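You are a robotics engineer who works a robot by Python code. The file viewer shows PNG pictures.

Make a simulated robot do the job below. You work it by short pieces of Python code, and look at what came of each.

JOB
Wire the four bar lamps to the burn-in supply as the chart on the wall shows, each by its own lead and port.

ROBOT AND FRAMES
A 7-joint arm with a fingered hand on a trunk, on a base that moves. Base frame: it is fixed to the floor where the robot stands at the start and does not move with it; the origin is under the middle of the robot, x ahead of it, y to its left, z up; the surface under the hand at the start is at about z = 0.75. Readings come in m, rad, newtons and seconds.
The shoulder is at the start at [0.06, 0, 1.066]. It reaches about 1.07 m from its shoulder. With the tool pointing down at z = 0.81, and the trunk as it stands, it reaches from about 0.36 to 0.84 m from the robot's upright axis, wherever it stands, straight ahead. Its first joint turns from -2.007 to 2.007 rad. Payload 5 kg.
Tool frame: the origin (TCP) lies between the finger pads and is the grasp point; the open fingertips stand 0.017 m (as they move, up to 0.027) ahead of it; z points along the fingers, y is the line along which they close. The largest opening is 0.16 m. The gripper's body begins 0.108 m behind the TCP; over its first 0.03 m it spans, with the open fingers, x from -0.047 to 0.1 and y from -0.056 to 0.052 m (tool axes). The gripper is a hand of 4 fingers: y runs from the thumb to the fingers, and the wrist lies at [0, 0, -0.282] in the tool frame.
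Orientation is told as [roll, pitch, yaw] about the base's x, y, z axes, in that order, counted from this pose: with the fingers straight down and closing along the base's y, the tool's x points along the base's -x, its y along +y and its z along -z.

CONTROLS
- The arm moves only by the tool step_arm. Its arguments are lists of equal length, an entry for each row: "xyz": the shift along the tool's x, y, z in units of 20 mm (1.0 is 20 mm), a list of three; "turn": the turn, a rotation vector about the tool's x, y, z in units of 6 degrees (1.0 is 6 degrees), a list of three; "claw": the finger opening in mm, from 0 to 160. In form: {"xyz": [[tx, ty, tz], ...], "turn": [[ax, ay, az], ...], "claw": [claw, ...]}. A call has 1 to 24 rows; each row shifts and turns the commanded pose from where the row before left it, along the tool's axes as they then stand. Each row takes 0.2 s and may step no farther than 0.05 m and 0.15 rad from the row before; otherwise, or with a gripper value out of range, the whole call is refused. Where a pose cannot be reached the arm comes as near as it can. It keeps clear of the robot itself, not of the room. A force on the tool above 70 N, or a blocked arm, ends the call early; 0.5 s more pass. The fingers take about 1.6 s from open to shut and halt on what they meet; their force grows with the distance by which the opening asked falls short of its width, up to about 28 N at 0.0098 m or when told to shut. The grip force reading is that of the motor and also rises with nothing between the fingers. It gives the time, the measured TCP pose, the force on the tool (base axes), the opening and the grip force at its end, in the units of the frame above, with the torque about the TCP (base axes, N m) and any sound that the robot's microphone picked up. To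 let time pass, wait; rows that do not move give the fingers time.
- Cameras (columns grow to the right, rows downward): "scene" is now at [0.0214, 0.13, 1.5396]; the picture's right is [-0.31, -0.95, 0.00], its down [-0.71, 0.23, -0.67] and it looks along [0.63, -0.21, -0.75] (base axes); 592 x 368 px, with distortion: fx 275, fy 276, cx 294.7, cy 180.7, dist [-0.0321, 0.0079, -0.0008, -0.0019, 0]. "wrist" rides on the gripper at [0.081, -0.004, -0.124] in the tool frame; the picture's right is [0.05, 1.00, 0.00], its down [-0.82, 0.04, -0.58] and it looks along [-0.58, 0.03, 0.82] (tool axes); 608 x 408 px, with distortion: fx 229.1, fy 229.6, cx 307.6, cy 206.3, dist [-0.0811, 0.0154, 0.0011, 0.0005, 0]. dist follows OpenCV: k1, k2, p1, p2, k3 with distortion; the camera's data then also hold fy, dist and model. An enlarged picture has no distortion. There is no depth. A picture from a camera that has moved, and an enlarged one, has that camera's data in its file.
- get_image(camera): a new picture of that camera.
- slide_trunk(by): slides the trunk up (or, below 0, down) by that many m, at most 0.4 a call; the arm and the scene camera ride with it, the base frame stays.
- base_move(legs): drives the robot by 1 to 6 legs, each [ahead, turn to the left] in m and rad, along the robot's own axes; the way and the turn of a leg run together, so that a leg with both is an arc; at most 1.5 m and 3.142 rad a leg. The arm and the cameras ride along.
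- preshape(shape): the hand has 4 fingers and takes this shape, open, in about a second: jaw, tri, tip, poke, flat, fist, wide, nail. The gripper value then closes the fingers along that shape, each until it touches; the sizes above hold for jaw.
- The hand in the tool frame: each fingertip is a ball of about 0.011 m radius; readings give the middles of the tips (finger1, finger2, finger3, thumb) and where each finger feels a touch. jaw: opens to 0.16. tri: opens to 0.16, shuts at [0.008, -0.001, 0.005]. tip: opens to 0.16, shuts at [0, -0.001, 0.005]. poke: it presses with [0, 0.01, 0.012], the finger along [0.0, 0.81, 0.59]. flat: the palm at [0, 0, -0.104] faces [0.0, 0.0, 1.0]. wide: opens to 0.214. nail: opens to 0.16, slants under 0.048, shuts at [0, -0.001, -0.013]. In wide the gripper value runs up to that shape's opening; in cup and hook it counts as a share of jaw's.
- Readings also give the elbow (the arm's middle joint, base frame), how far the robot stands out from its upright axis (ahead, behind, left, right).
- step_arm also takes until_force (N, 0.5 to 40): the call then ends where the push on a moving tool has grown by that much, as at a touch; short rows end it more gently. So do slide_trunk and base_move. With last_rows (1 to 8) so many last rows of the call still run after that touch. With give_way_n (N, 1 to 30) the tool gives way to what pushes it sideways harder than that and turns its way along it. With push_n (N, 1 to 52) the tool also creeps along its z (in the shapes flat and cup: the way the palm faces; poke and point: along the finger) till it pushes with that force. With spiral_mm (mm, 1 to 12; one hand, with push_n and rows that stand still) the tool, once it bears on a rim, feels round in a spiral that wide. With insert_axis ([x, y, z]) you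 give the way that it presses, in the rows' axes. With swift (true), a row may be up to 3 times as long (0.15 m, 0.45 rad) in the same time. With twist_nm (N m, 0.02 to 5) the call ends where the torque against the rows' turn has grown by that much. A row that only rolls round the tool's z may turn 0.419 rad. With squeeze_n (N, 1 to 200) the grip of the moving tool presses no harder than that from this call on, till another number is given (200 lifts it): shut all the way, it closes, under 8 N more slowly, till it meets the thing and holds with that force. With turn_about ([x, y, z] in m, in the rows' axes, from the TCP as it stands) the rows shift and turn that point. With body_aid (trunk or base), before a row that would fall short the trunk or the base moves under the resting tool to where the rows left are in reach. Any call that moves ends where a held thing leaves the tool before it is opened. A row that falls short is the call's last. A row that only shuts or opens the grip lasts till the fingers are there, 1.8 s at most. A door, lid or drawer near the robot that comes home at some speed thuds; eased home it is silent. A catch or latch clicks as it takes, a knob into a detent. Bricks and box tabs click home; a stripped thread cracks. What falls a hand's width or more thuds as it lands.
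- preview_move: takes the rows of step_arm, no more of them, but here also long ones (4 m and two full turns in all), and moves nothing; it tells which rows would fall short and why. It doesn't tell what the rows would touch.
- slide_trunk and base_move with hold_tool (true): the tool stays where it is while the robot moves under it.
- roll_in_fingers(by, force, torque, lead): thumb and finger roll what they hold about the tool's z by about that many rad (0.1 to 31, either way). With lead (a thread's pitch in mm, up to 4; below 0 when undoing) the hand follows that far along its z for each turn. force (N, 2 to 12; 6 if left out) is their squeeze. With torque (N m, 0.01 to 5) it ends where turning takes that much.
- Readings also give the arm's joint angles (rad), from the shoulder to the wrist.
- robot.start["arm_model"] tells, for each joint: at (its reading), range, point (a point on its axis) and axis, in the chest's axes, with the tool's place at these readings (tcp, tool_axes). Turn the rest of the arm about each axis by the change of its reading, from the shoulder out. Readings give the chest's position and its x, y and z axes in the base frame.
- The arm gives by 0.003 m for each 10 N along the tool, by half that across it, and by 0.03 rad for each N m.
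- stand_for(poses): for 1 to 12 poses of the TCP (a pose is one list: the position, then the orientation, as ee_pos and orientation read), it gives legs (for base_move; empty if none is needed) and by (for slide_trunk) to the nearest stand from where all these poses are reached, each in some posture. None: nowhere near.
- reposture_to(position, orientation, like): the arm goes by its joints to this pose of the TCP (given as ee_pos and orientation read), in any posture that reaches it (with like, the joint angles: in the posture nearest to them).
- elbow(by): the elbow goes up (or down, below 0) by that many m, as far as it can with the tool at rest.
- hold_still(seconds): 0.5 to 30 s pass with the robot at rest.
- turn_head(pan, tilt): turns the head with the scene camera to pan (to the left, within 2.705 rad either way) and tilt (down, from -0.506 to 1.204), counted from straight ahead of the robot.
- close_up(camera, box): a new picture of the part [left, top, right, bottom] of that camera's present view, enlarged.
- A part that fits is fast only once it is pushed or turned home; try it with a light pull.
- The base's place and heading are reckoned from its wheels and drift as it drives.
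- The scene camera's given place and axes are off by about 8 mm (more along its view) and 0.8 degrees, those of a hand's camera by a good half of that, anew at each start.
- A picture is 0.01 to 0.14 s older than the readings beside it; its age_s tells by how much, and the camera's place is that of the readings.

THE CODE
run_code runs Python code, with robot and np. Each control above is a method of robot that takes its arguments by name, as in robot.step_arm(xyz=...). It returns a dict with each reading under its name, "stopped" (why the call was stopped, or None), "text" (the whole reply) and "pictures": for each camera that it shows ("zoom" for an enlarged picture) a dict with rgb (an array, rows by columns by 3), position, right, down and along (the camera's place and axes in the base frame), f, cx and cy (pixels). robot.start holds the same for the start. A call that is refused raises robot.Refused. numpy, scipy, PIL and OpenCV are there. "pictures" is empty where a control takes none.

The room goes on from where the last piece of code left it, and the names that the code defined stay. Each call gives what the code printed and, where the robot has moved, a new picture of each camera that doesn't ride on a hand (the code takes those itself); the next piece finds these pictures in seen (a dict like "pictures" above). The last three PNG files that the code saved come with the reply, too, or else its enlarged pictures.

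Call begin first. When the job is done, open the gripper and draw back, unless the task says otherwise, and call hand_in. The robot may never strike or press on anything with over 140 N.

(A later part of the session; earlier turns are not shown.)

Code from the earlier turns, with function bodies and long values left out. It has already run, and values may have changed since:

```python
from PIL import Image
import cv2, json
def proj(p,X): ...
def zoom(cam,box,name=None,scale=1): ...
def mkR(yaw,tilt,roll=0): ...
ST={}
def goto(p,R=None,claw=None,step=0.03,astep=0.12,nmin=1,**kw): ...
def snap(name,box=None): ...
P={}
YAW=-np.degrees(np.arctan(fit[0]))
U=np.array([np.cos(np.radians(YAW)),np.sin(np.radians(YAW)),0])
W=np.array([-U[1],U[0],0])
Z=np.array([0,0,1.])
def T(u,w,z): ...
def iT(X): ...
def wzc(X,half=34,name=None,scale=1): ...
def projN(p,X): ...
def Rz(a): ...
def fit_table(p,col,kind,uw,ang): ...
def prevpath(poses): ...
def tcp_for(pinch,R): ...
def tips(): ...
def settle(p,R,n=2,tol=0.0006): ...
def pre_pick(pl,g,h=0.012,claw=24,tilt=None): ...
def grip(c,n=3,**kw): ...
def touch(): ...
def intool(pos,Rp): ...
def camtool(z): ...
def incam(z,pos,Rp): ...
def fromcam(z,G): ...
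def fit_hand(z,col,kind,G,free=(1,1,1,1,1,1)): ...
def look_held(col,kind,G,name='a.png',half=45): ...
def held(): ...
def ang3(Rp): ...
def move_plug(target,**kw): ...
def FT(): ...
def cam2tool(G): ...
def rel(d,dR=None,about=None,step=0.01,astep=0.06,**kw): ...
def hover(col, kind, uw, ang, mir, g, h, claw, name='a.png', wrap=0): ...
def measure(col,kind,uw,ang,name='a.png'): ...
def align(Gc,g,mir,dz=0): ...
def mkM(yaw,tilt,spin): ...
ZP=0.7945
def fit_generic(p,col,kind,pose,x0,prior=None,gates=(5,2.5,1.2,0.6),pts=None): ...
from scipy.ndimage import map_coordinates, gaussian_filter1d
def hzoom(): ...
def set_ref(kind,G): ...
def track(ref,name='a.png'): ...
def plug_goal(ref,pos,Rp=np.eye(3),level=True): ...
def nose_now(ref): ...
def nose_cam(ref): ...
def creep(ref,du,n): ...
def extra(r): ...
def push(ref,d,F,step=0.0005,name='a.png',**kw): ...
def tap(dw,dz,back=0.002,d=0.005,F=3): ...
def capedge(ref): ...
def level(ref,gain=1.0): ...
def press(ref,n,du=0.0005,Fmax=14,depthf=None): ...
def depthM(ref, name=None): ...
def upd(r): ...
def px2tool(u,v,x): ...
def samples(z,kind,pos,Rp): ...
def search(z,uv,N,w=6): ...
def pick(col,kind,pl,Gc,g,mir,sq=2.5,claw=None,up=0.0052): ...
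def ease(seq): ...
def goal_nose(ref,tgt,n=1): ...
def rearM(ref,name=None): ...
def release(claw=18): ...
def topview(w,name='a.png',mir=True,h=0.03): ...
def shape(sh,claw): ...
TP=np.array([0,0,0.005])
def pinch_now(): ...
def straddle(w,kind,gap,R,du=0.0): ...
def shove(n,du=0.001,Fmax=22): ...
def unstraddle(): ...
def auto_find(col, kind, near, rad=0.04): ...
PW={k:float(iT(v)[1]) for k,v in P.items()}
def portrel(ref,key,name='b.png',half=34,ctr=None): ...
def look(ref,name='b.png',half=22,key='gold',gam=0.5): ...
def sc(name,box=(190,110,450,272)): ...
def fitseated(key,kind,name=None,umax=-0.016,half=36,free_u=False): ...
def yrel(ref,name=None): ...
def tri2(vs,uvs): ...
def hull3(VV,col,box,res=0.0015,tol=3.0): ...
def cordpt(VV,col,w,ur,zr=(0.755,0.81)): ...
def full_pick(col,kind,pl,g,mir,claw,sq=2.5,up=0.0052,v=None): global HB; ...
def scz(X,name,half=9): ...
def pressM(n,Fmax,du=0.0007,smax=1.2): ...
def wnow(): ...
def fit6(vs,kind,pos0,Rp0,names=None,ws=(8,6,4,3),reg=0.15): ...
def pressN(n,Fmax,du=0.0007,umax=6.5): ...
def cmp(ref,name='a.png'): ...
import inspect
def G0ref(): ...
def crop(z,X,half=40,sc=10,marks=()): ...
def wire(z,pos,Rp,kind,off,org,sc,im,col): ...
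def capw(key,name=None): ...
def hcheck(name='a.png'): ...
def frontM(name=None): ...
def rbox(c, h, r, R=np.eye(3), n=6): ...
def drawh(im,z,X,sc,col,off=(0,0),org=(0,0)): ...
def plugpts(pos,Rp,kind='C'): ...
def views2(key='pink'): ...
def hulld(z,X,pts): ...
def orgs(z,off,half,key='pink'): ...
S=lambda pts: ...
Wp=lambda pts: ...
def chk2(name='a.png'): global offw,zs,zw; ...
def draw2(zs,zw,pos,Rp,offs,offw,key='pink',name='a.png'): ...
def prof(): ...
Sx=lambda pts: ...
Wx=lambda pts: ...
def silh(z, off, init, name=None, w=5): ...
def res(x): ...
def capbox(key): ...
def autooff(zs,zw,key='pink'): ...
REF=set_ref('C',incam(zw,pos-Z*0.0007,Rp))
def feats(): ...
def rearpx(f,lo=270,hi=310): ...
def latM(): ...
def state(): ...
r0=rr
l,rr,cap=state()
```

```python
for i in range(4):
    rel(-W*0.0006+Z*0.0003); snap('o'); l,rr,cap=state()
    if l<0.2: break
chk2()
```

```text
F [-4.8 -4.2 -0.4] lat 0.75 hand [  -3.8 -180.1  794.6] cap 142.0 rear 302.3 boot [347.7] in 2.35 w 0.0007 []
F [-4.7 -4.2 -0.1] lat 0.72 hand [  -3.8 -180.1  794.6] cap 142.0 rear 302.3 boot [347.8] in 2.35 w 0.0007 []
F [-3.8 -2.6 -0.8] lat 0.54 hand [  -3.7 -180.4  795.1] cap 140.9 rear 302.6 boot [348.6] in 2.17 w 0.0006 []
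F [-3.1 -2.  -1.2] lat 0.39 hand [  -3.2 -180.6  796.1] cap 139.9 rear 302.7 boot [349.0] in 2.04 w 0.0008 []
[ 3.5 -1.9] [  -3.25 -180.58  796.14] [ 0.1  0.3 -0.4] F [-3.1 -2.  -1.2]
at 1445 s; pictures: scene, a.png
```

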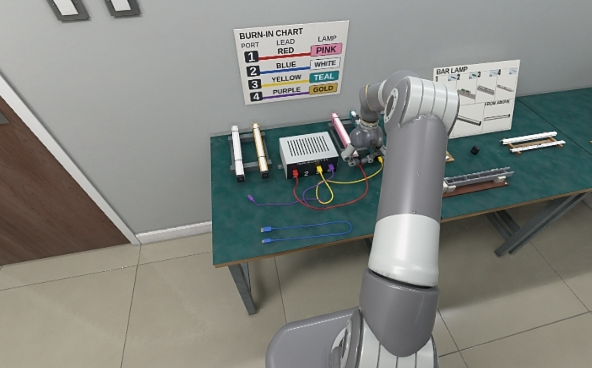

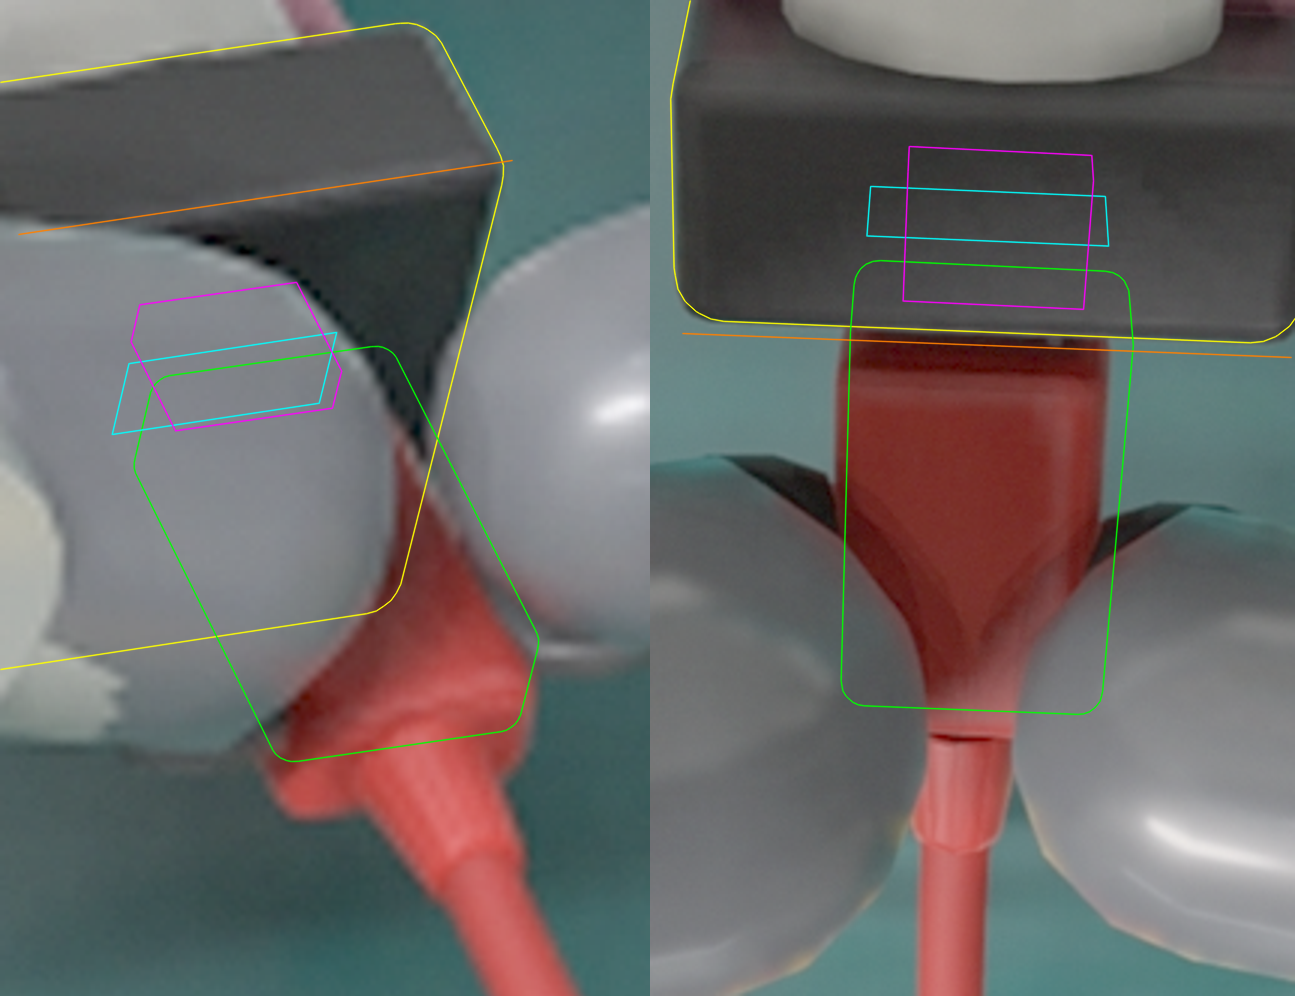

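```python
rel(W*0.0028-Z*0.0006); snap('o'); l,rr,cap=state(); r0=rr
for sq in (16,18,21):
    rel(U*0.0011,nmin=3,squeeze_n=sq); snap('o'); print(sq,end=' '); l,rr,cap=state()
    if rr-r0>6: break
chk2(); cmp(REF,'b.png')
```

```text
F [-4.8 -4.8 -0.1] lat 0.37 hand [  -3.2 -180.5  796. ] cap 140.7 rear 302.8 boot [345.4, 349.0] in 2.12 w 0.0008 []
16 F [-7.8 -5.   1.8] lat 0.36 hand [  -2.8 -180.5  795.9] cap 144.9 rear 302.8 boot [349.1] in 2.64 w 0.0009 []
18 F [-9.  -4.1  0.7] lat 0.43 hand [  -1.5 -180.4  796.8] cap 151.8 rear 302.9 boot [349.0] in 3.48 w 0.0008 []
21 F [-13.   -3.6   3.5] lat 0.23 hand [  -0.9 -180.7  796.8] cap 156.0 rear 302.7 boot [348.3] in 4.02 w 0.0 []
[-0.2 -4. ] [  -0.93 -180.66  796.79] [ 0.1  0.2 -0.6] F [-13.   -3.6   3.5]
[(np.float64(64.2), 12), (np.float64(69.0), 12), (np.float64(71.9), 14), (np.float64(79.7), 7), (np.float64(89.4), 4), (np.float64(95.7), 8), (np.float64(99.1), 5), (np.float64(122.9), 26), (np.float64(128.8), 14), (np.float64(136.5), 8), (np.float64(289.8), 23), (np.float64(292.4), 24), (np.float64(403.6), 7)]
[(np.float64(54.2), 35), (np.float64(150.7), 4), (np.float64(156.0), 18), (np.float64(168.7), 8), (np.float64(298.0), 7), (np.float64(302.7), 23), (np.float64(305.4), 17), (np.float64(344.9), 5), (np.float64(348.5), 5)]
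at 1450 s; pictures: scene, a.png, b.png
```

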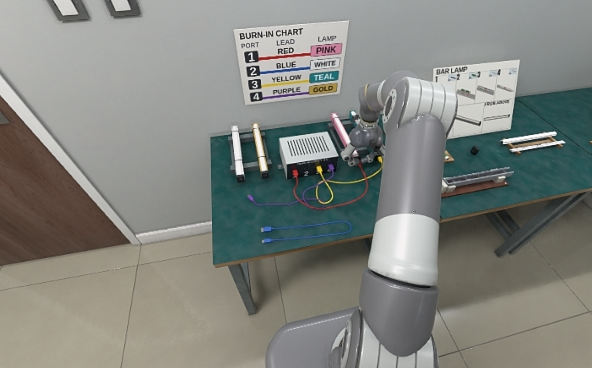

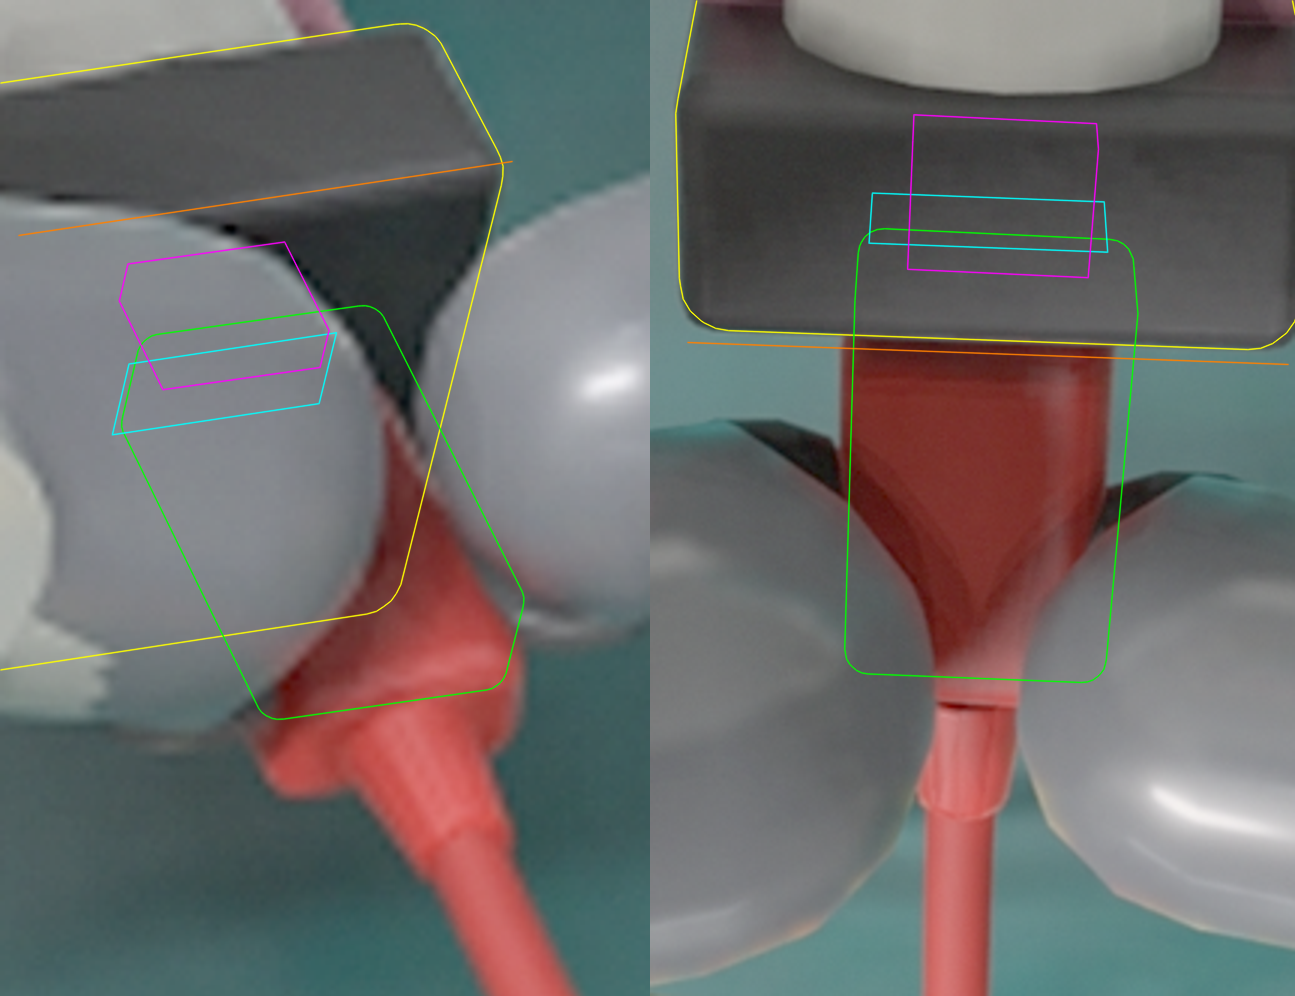

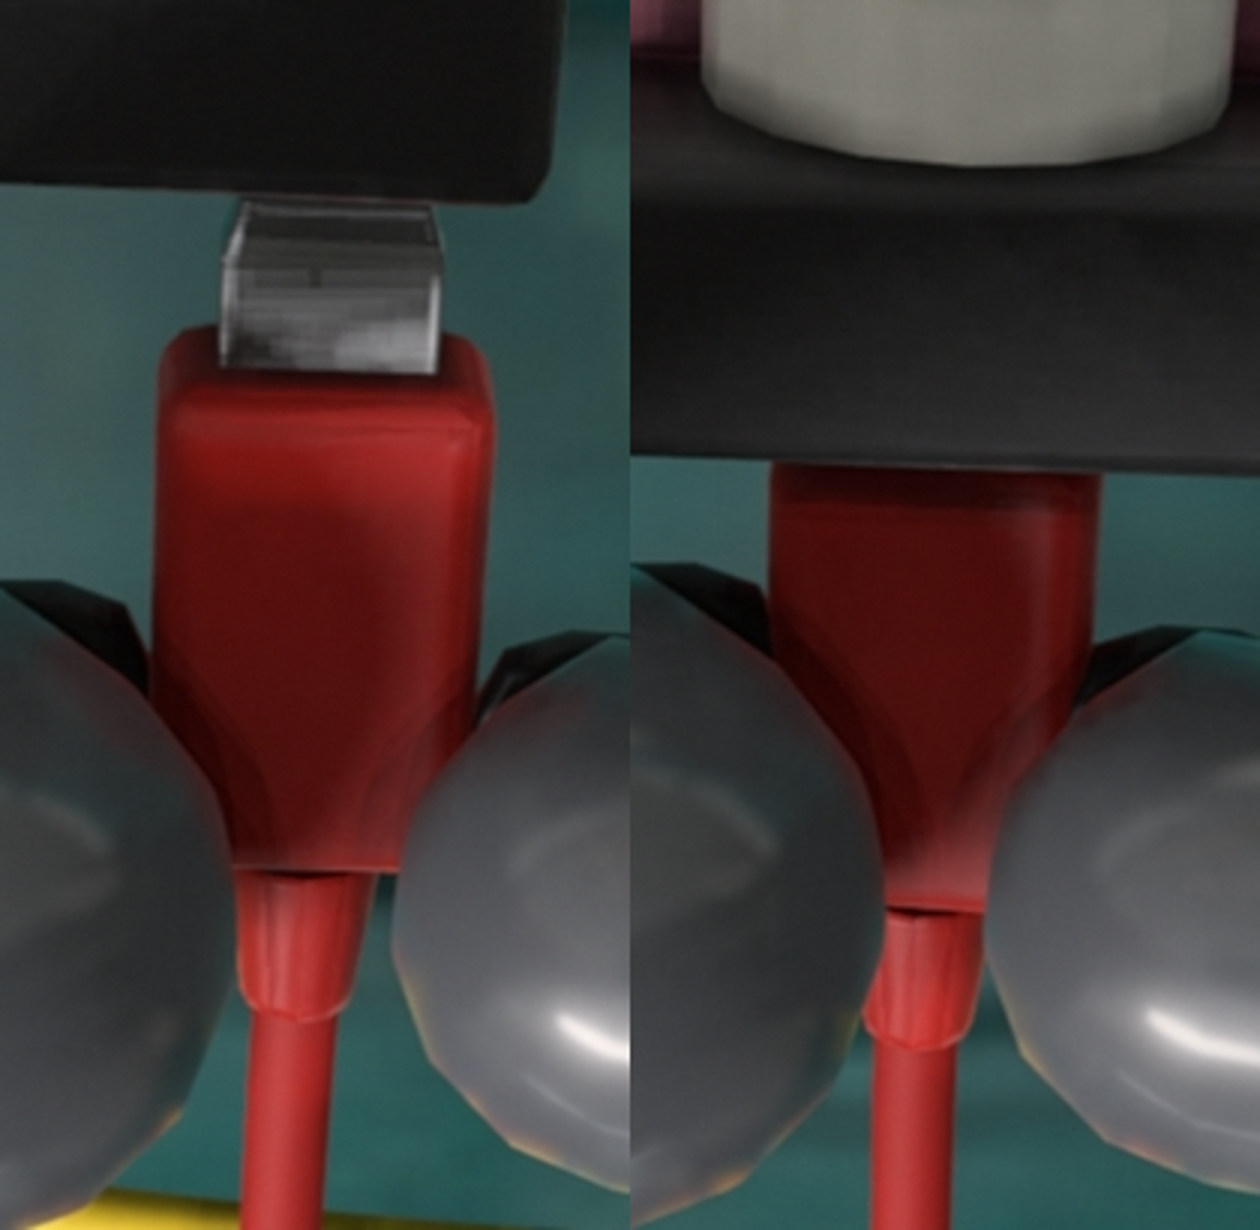

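```python
rel(W*0.0009+Z*0.0008,nmin=3,squeeze_n=25); snap('o'); l,rr,cap=state(); r0=rr
def heard(r): return [l for l in r['text'].split('\n') if 'hear' in l or 'sound' in l]
for i in range(7):
    r=rel(U*0.0008); h=heard(r); snap('o'); print(h,end=' '); l,rr,cap=state()
    if rr-r0>6 or h or FT()[0]<-21: break
chk2()
```

```text
F [-10.6  -5.4   0.8] lat 0.35 hand [  -0.9 -180.3  797.1] cap 154.7 rear 301.7 boot [348.5] in 3.99 w 0.0 []
[] F [-13.   -5.2   0.6] lat 0.34 hand [  -0.8 -180.3  797.1] cap 155.1 rear 301.8 boot [348.7] in 4.02 w 0.0 []
[] F [-13.3  -6.    1.2] lat 0.36 hand [  -0.8 -180.2  797.2] cap 155.3 rear 301.8 boot [348.6] in 4.05 w 0.0 []
[] F [-5.6 -5.5  2.2] lat 1.39 hand [   4.3 -180.   797.4] cap 84.6 rear 325.1 boot [] in -7.56 w 0.0 []
[10.7  6.7] [   4.27 -180.04  797.36] [-0.   0.2 -0.1] F [-5.6 -5.5  2.2]
at 1455 s; pictures: scene, a.png
```

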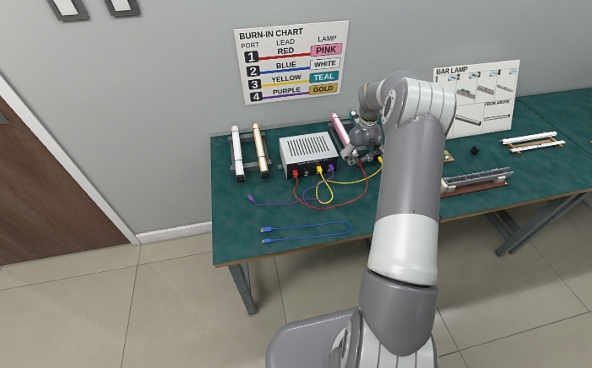

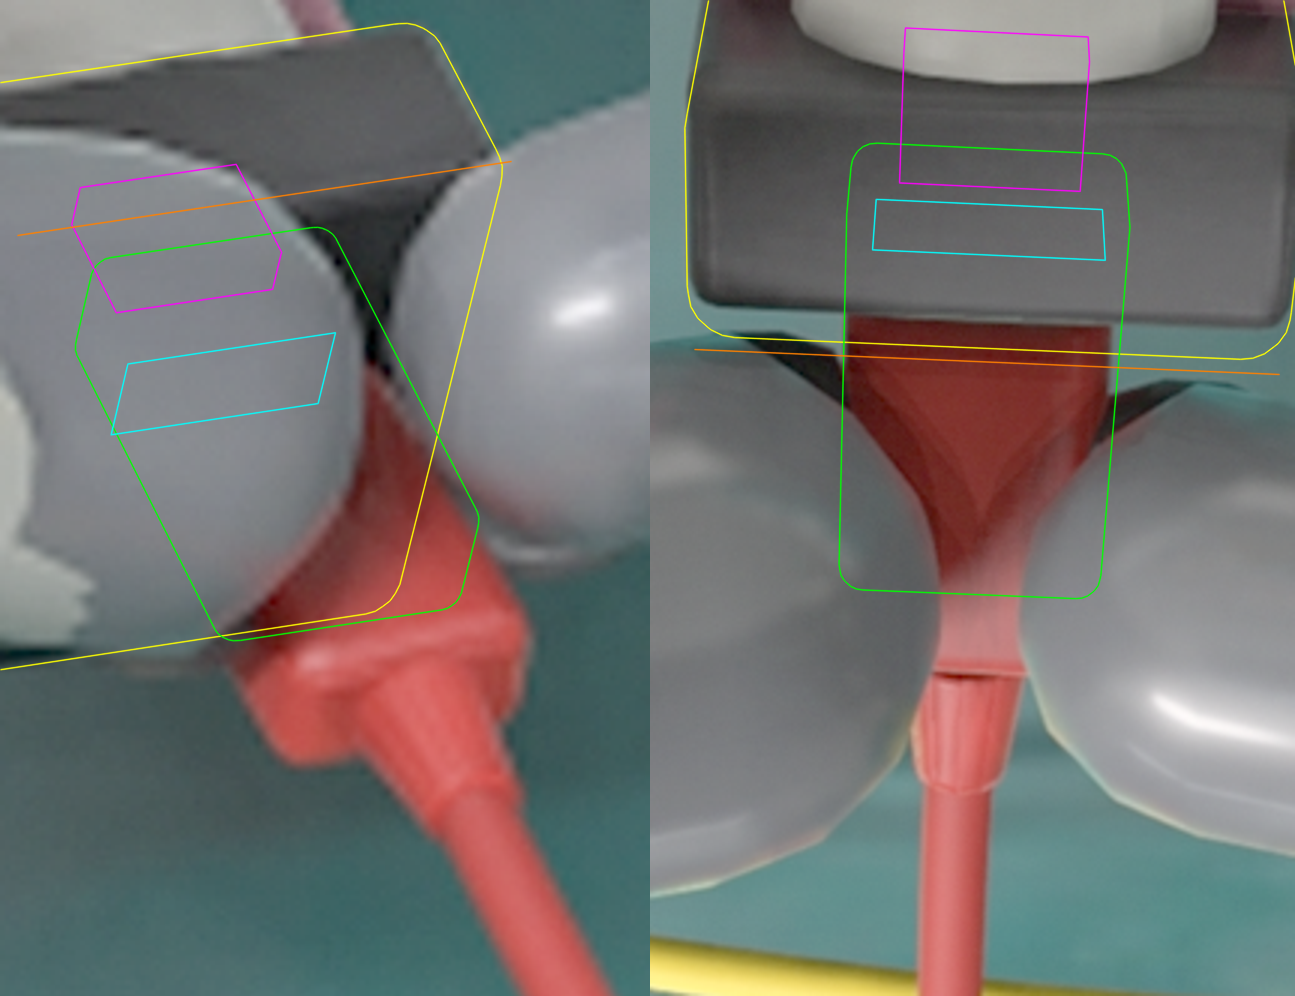

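```python
rel(-U*0.0015); snap('o'); print(FT())
ease([14,9]); snap('o'); print(FT())
for sq,dw in ((6,0.0005),(4,0.001),(3,0.001),(2,0.0008)):
    rel(-W*dw,nmin=3,squeeze_n=sq); snap('o'); print(sq,FT(),heard(ST['r']))
r=grip(18,5); print(heard(r)); snap('o'); print(FT(),touch(),ST['r']['fingertips'])
r=rel(Z*0.035-U*0.002,step=0.005,until_force=3); print(heard(r)); snap('o'); print(FT())
z=wzc(P['pink']-U*0.014,46); Image.fromarray((255*(z['rgb']/255.)**0.6).astype(np.uint8)).resize((1216,820),Image.BICUBIC).save('a.png')
s=robot.get_image(camera='scene')['pictures']['scene']; u,v=proj(s,T(-0.02,-0.225,ZP)); z=zoom('scene',[u-24,v-15,u+24,v+15]); Image.fromarray((255*(z['rgb']/255.)**0.6).astype(np.uint8)).resize((1184,746),Image.BICUBIC).save('b.png')
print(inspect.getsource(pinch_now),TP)
```

```text
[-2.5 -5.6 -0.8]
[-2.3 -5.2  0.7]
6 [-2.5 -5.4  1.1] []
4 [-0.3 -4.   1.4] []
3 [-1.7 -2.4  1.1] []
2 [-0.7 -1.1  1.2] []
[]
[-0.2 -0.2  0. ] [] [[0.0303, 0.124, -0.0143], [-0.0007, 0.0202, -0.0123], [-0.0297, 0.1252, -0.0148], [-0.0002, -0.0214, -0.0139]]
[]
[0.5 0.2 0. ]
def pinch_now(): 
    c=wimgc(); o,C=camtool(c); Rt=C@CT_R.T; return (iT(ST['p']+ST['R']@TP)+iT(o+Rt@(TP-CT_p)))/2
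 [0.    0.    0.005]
at 1469 s; pictures: scene, a.png, b.png
```

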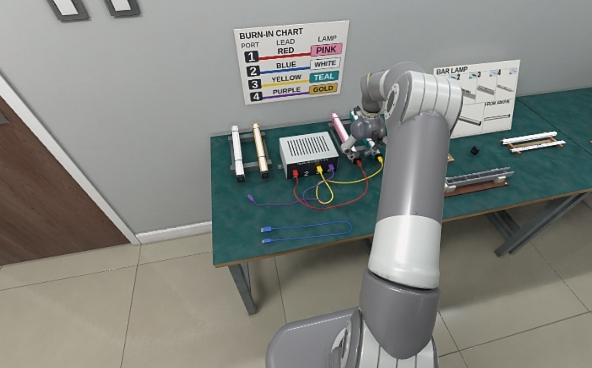

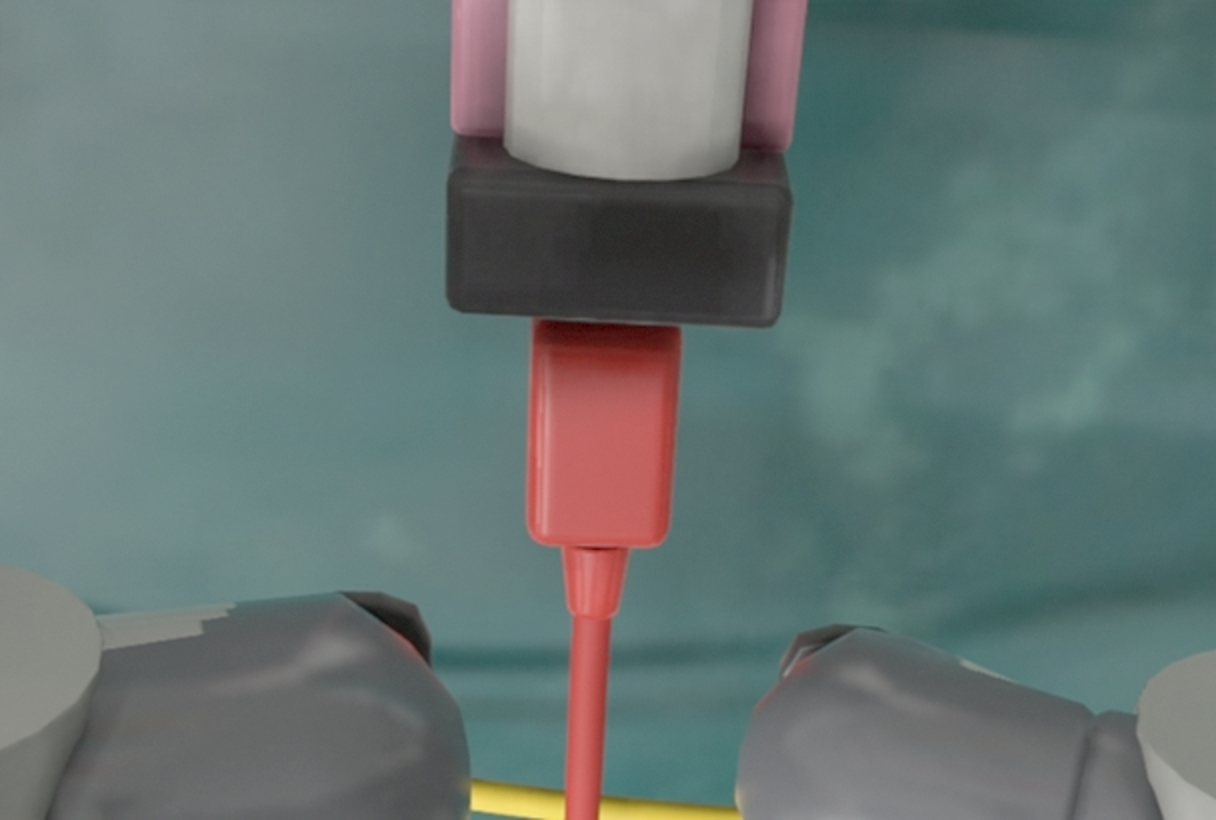

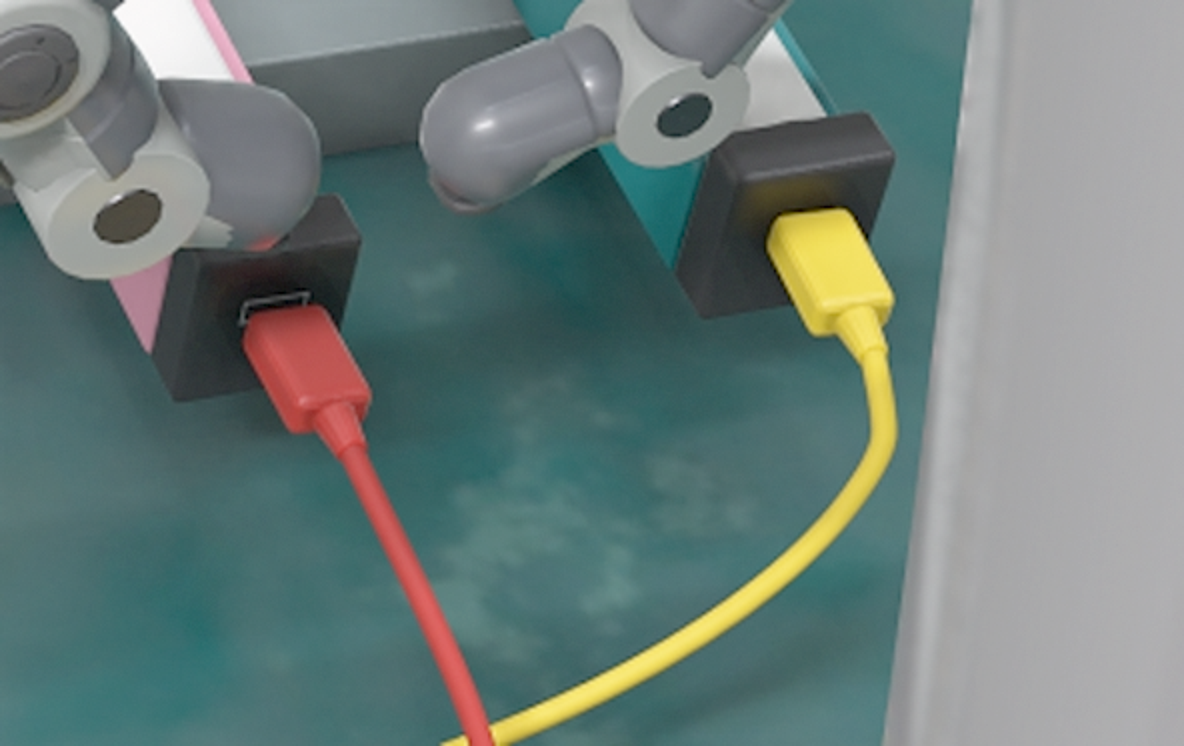

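```python
Rl=mkR(YAW-180,-30)
goto(T(-0.06,PW['pink'],0.885),Rl,step=0.015); shape('tip',16); print(ST['r']['fingertips'])
u=-(0.003+0.022+0.017); w=PW['pink']
goto(T(u,w,ZP+0.03)-Rl@TP,Rl,claw=16,step=0.012,until_force=3); snap('o'); print(pinch_now(),FT(),[iT(t).round(3) for t in tips()])
z=wzc(T(-0.035,w,ZP+0.012),70); Image.fromarray((255*(z['rgb']/255.)**0.6).astype(np.uint8)).resize((1216,820),Image.BICUBIC).save('a.png')
```

```text
[[0.0302, 0.1227, -0.0134], [0.0002, 0.0162, 0.0047], [-0.0301, 0.1208, -0.0113], [-0.0003, -0.0217, 0.0028]]
[-0.04359198 -0.17883016  0.82453319] [ 0.1  0.2 -0. ] [array([-0.028, -0.304,  0.857]), array([-0.043, -0.197,  0.823]), array([-0.079, -0.302,  0.826]), array([-0.045, -0.158,  0.825])]
at 1478 s; pictures: scene, a.png
```

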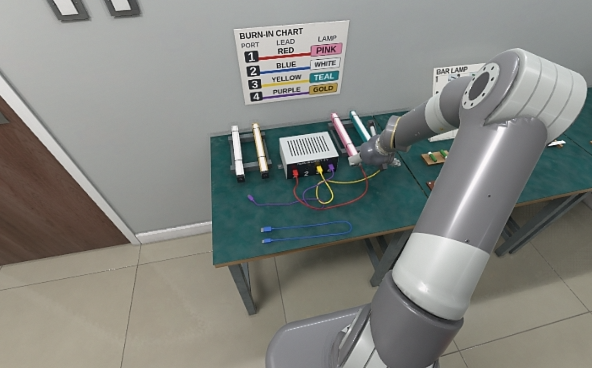

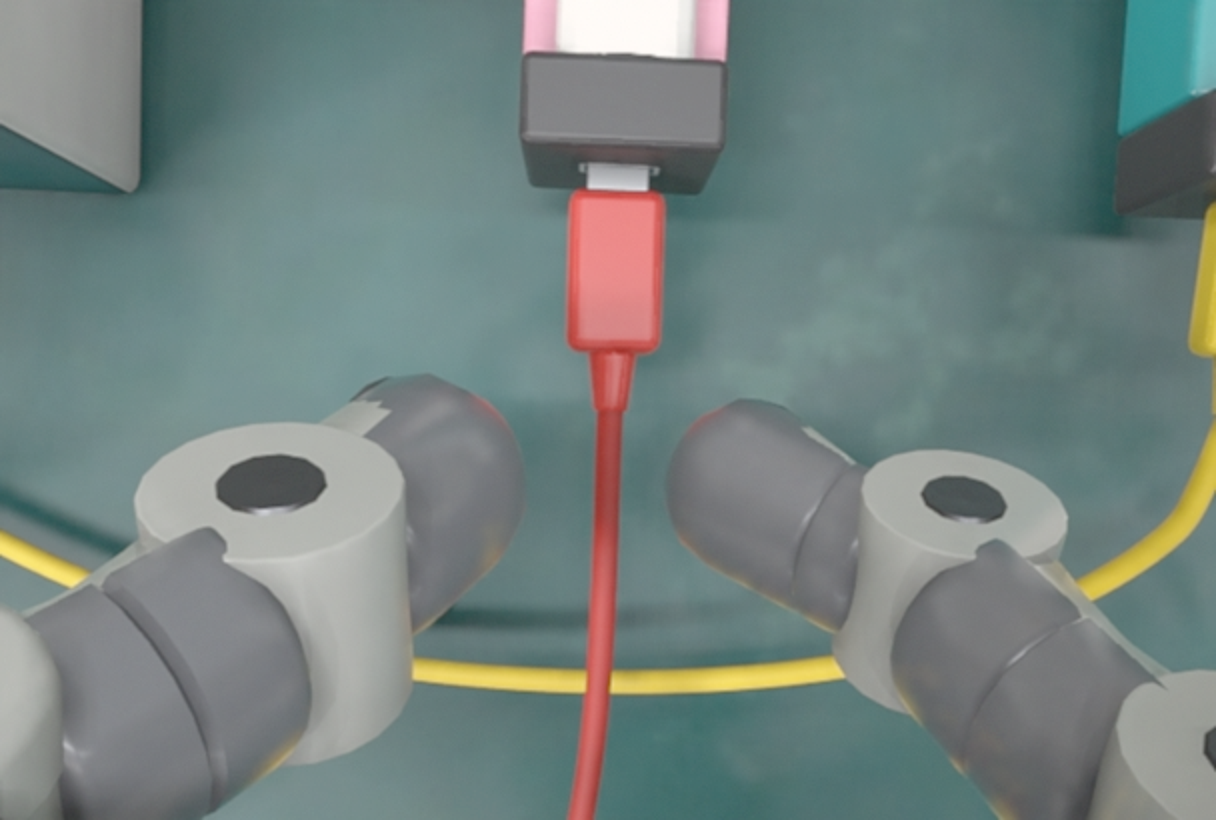

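```python
rel(-W*0.0017-Z*0.030,step=0.004,until_force=3); snap('o'); print(pinch_now(),FT(),touch(),[iT(t).round(4) for t in tips()])
def shot(name='a.png',w=PW['pink'],half=55):
    z=wzc(T(-0.025,w,ZP),half); Image.fromarray((255*(z['rgb']/255.)**0.6).astype(np.uint8)).resize((1216,820),Image.BICUBIC).save(name)
shot('a.png'); grip(6,4); snap('o'); print(FT(),touch(),[iT(t).round(4) for t in tips()]); shot('b.png')
```

```text
[-0.04318038 -0.18195607  0.79543172] [-0.2  0.3 -0. ] [] [array([-0.028 , -0.3067,  0.8276]), array([-0.0435, -0.199 ,  0.7942]), array([-0.0791, -0.3047,  0.7967]), array([-0.0448, -0.1601,  0.7958])]
[-0.  -0.3  0.2] [] [array([-0.028 , -0.3067,  0.8276]), array([-0.0429, -0.1957,  0.7943]), array([-0.0791, -0.3047,  0.7967]), array([-0.044 , -0.1648,  0.7963])]
at 1482 s; pictures: scene, a.png, b.png
```

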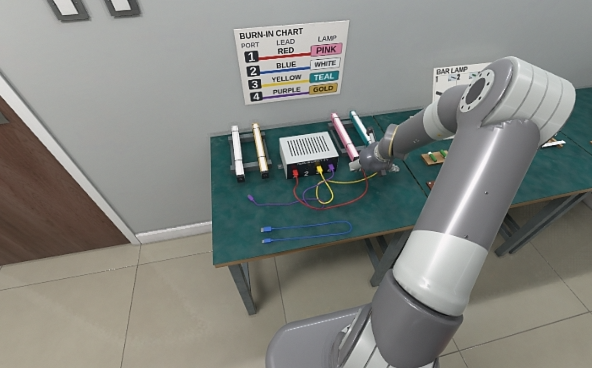

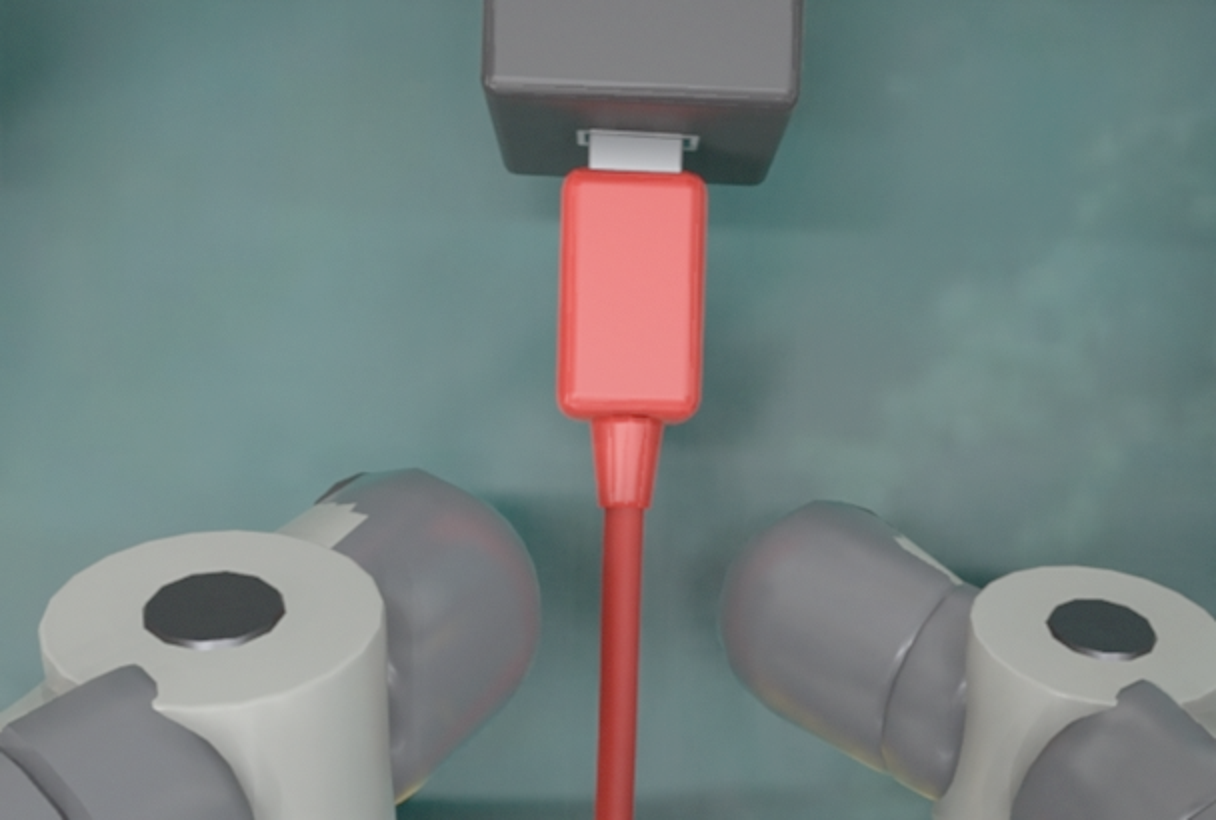

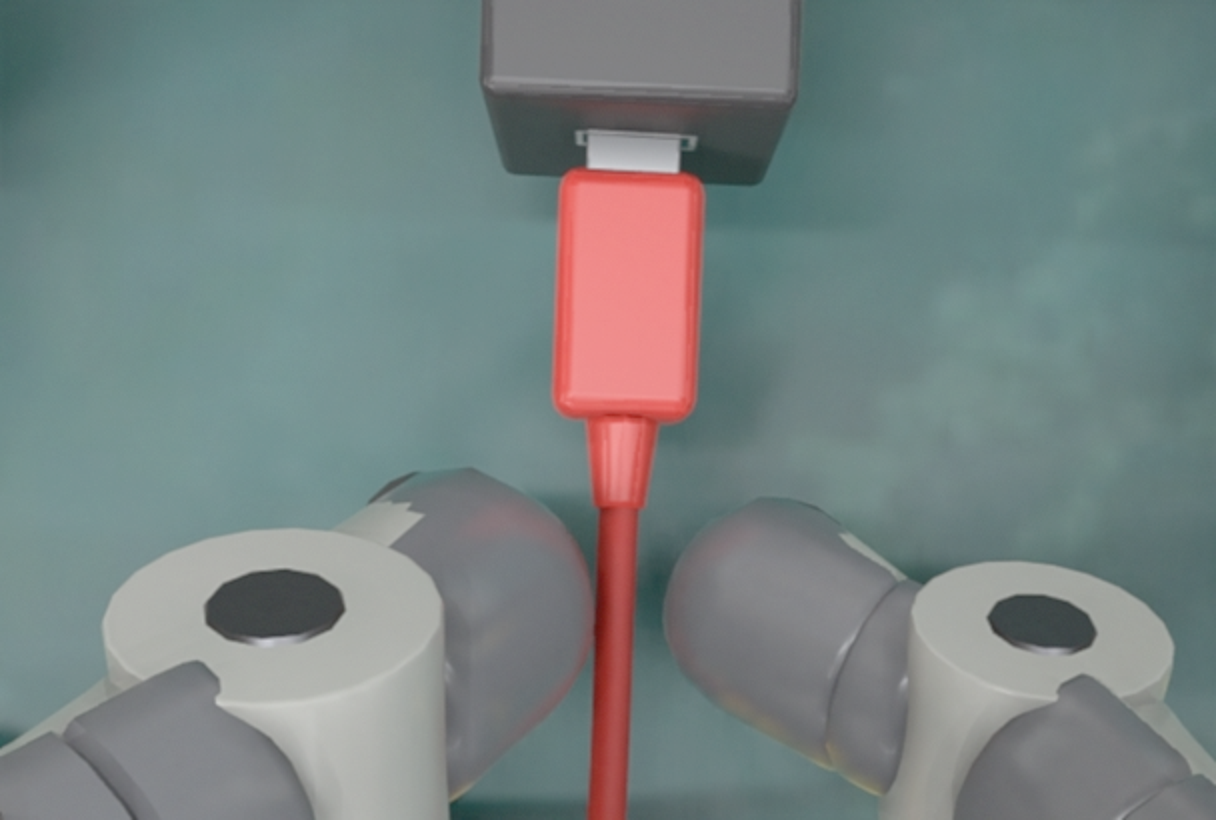

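```python
def shove2(n,Fmax=14,du=0.001):
    for i in range(n):
        r=rel(U*du); h=heard(r); r=upd(robot.hold_still(seconds=0.5)); h+=heard(r); F=FT(); print(i,'F',F,(pinch_now()*1000).round(1),ST['r']['grip_width'],h)
        if -F[0]>Fmax or h: break
rel(W*0.0015); grip(5,3); r=rel(U*0.006,step=0.002,until_force=2); snap('o'); print(FT(),pinch_now()); shot('a.png')
shove2(6,6); shot('b.png')
```

```text
[-0.  -0.1 -0.4] [-0.03720253 -0.18061837  0.79488311]
0 F [-0.1  0.1  0.5] [ -37.2 -180.6  794.9] 0.0045 []
1 F [0.2 0.2 0.2] [ -35.3 -180.7  795.2] 0.0045 []
2 F [-0.1  0.2 -0.2] [ -34.8 -182.   795.1] 0.0045 []
3 F [-0.7 -0.3 -0.2] [ -33.3 -181.2  796.1] 0.0045 []
4 F [-1.6 -0.1  0. ] [ -31.8 -181.5  795.6] 0.0062 []
5 F [-2.4 -0.7  0.1] [ -32.3 -181.1  795.4] 0.0065 []
at 1491 s; pictures: scene, a.png, b.png
```

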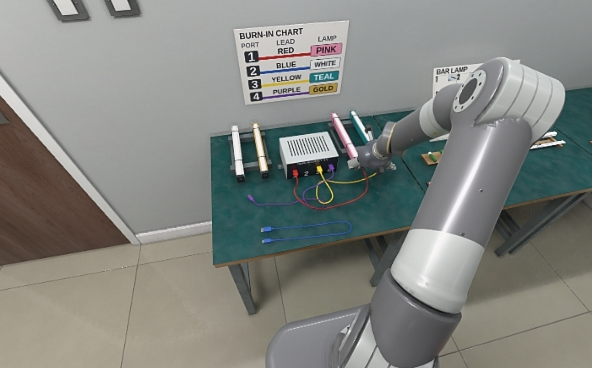

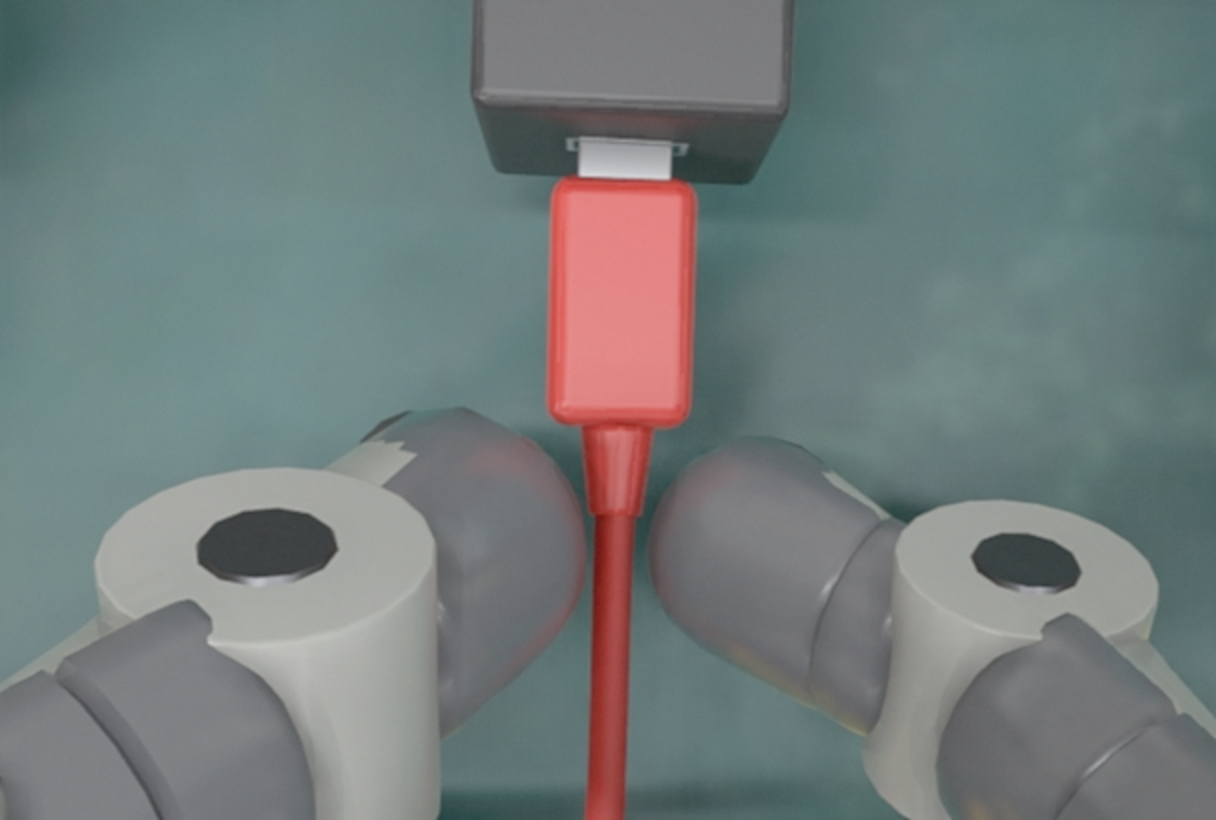

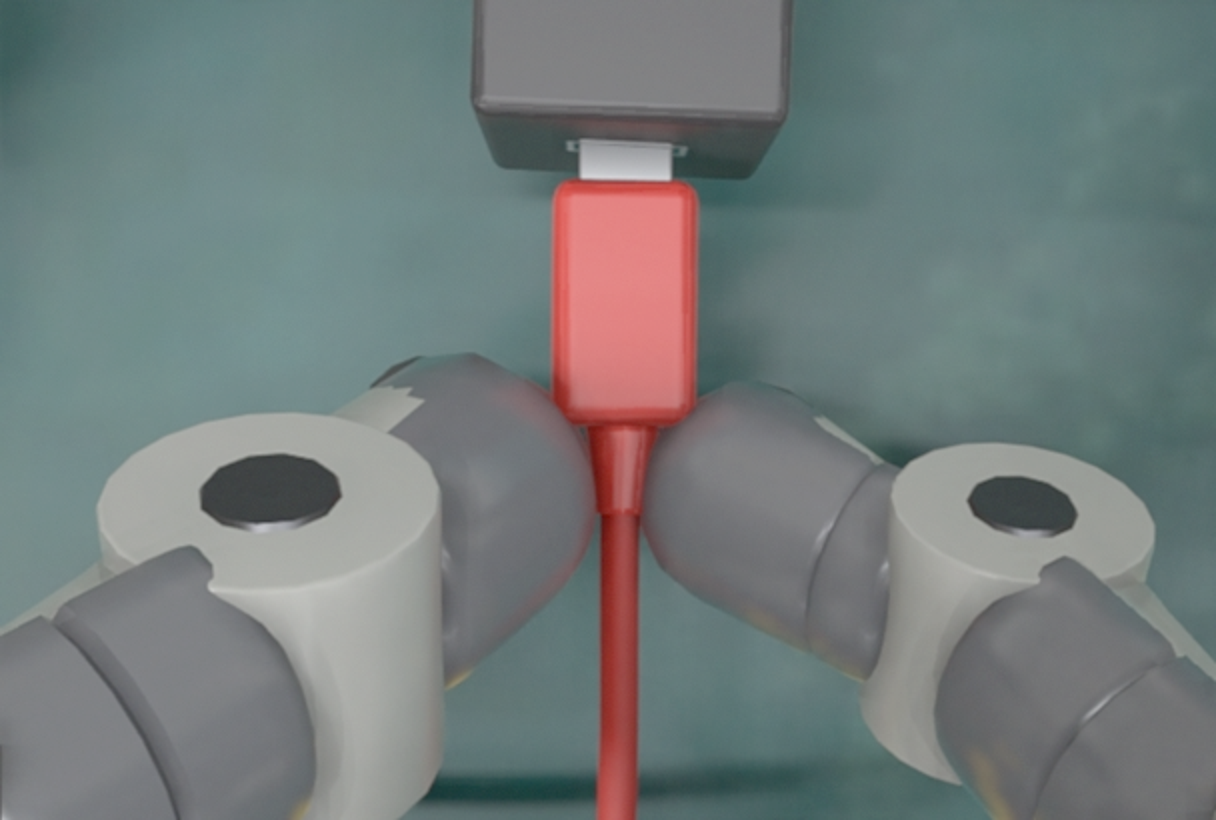

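```python
rel(W*0.0004); shove2(14,13.5); shot('a.png')
```

```text
0 F [-5.6 -0.5 -0.1] [ -32.1 -180.6  795.4] 0.0062 []
1 F [-7.6 -0.4  0.6] [ -31.1 -181.   794.1] 0.0061 []
2 F [-7.7 -0.6  0.3] [ -31.5 -180.1  795.1] 0.0061 []
3 F [-8.2 -0.5  0.1] [ -30.7 -180.6  797.1] 0.005 []
4 F [-7.9 -2.1 -0. ] [ -29.  -182.8  795.5] 0.0056 []
5 F [-8.7 -2.3  0. ] [ -28.7 -182.9  795.3] 0.006 []
  >> heard: snap
6 F [-8.2 -2.2 -0.1] [ -27.6 -182.3  795. ] 0.0063 ['heard: snap']
at 1501 s; pictures: scene, a.png
```

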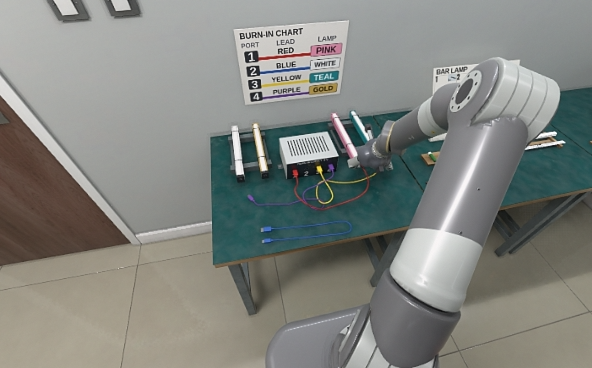

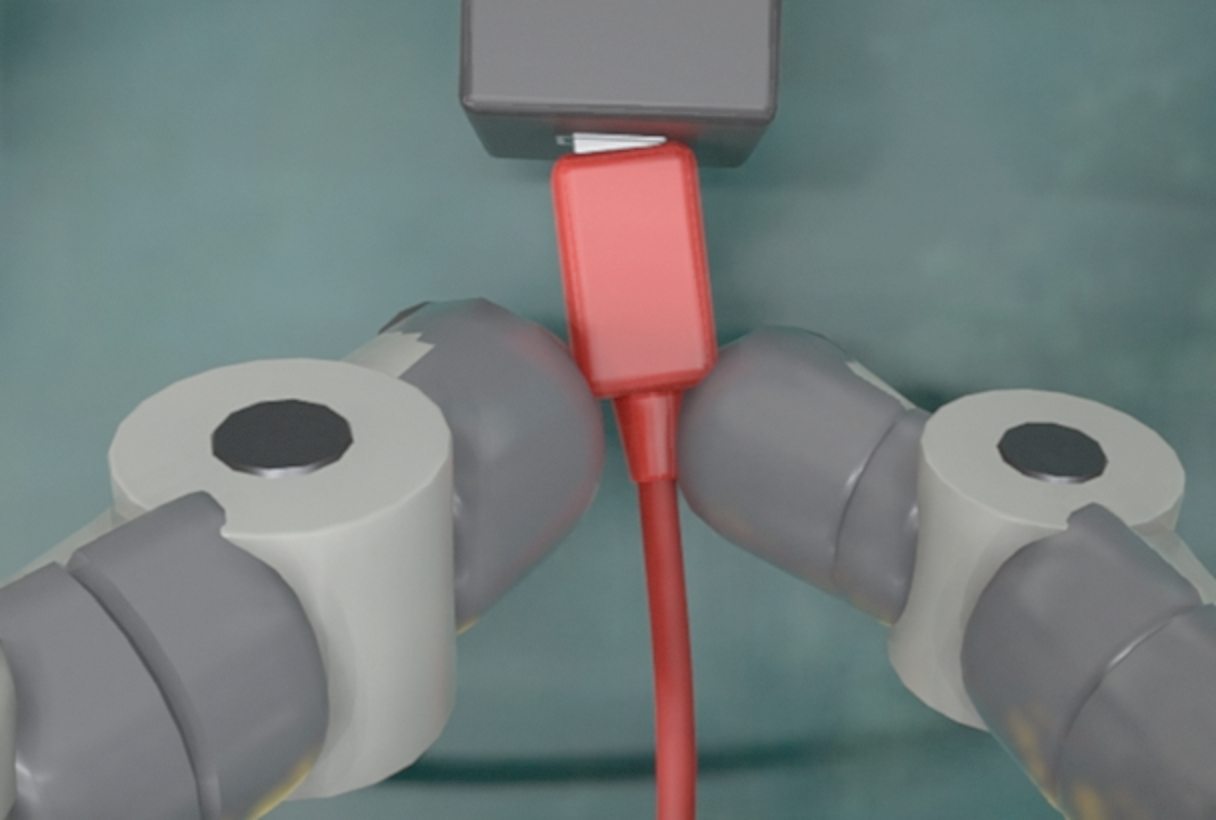

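```python
r=rel(-U*0.0025+W*0.001); print(heard(r)); snap('o'); print(FT(),pinch_now()); r=rel(W*0.002,step=0.001); print(heard(r)); snap('o'); print(FT(),pinch_now()); shot('a.png')
```

```text
[]
[-6.3 -2.5 -0.2] [-0.02823896 -0.18062907  0.79718183]
[]
[-6.4 -2.4 -0.2] [-0.02844441 -0.17945748  0.7958886 ]
at 1503 s; pictures: scene, a.png
```

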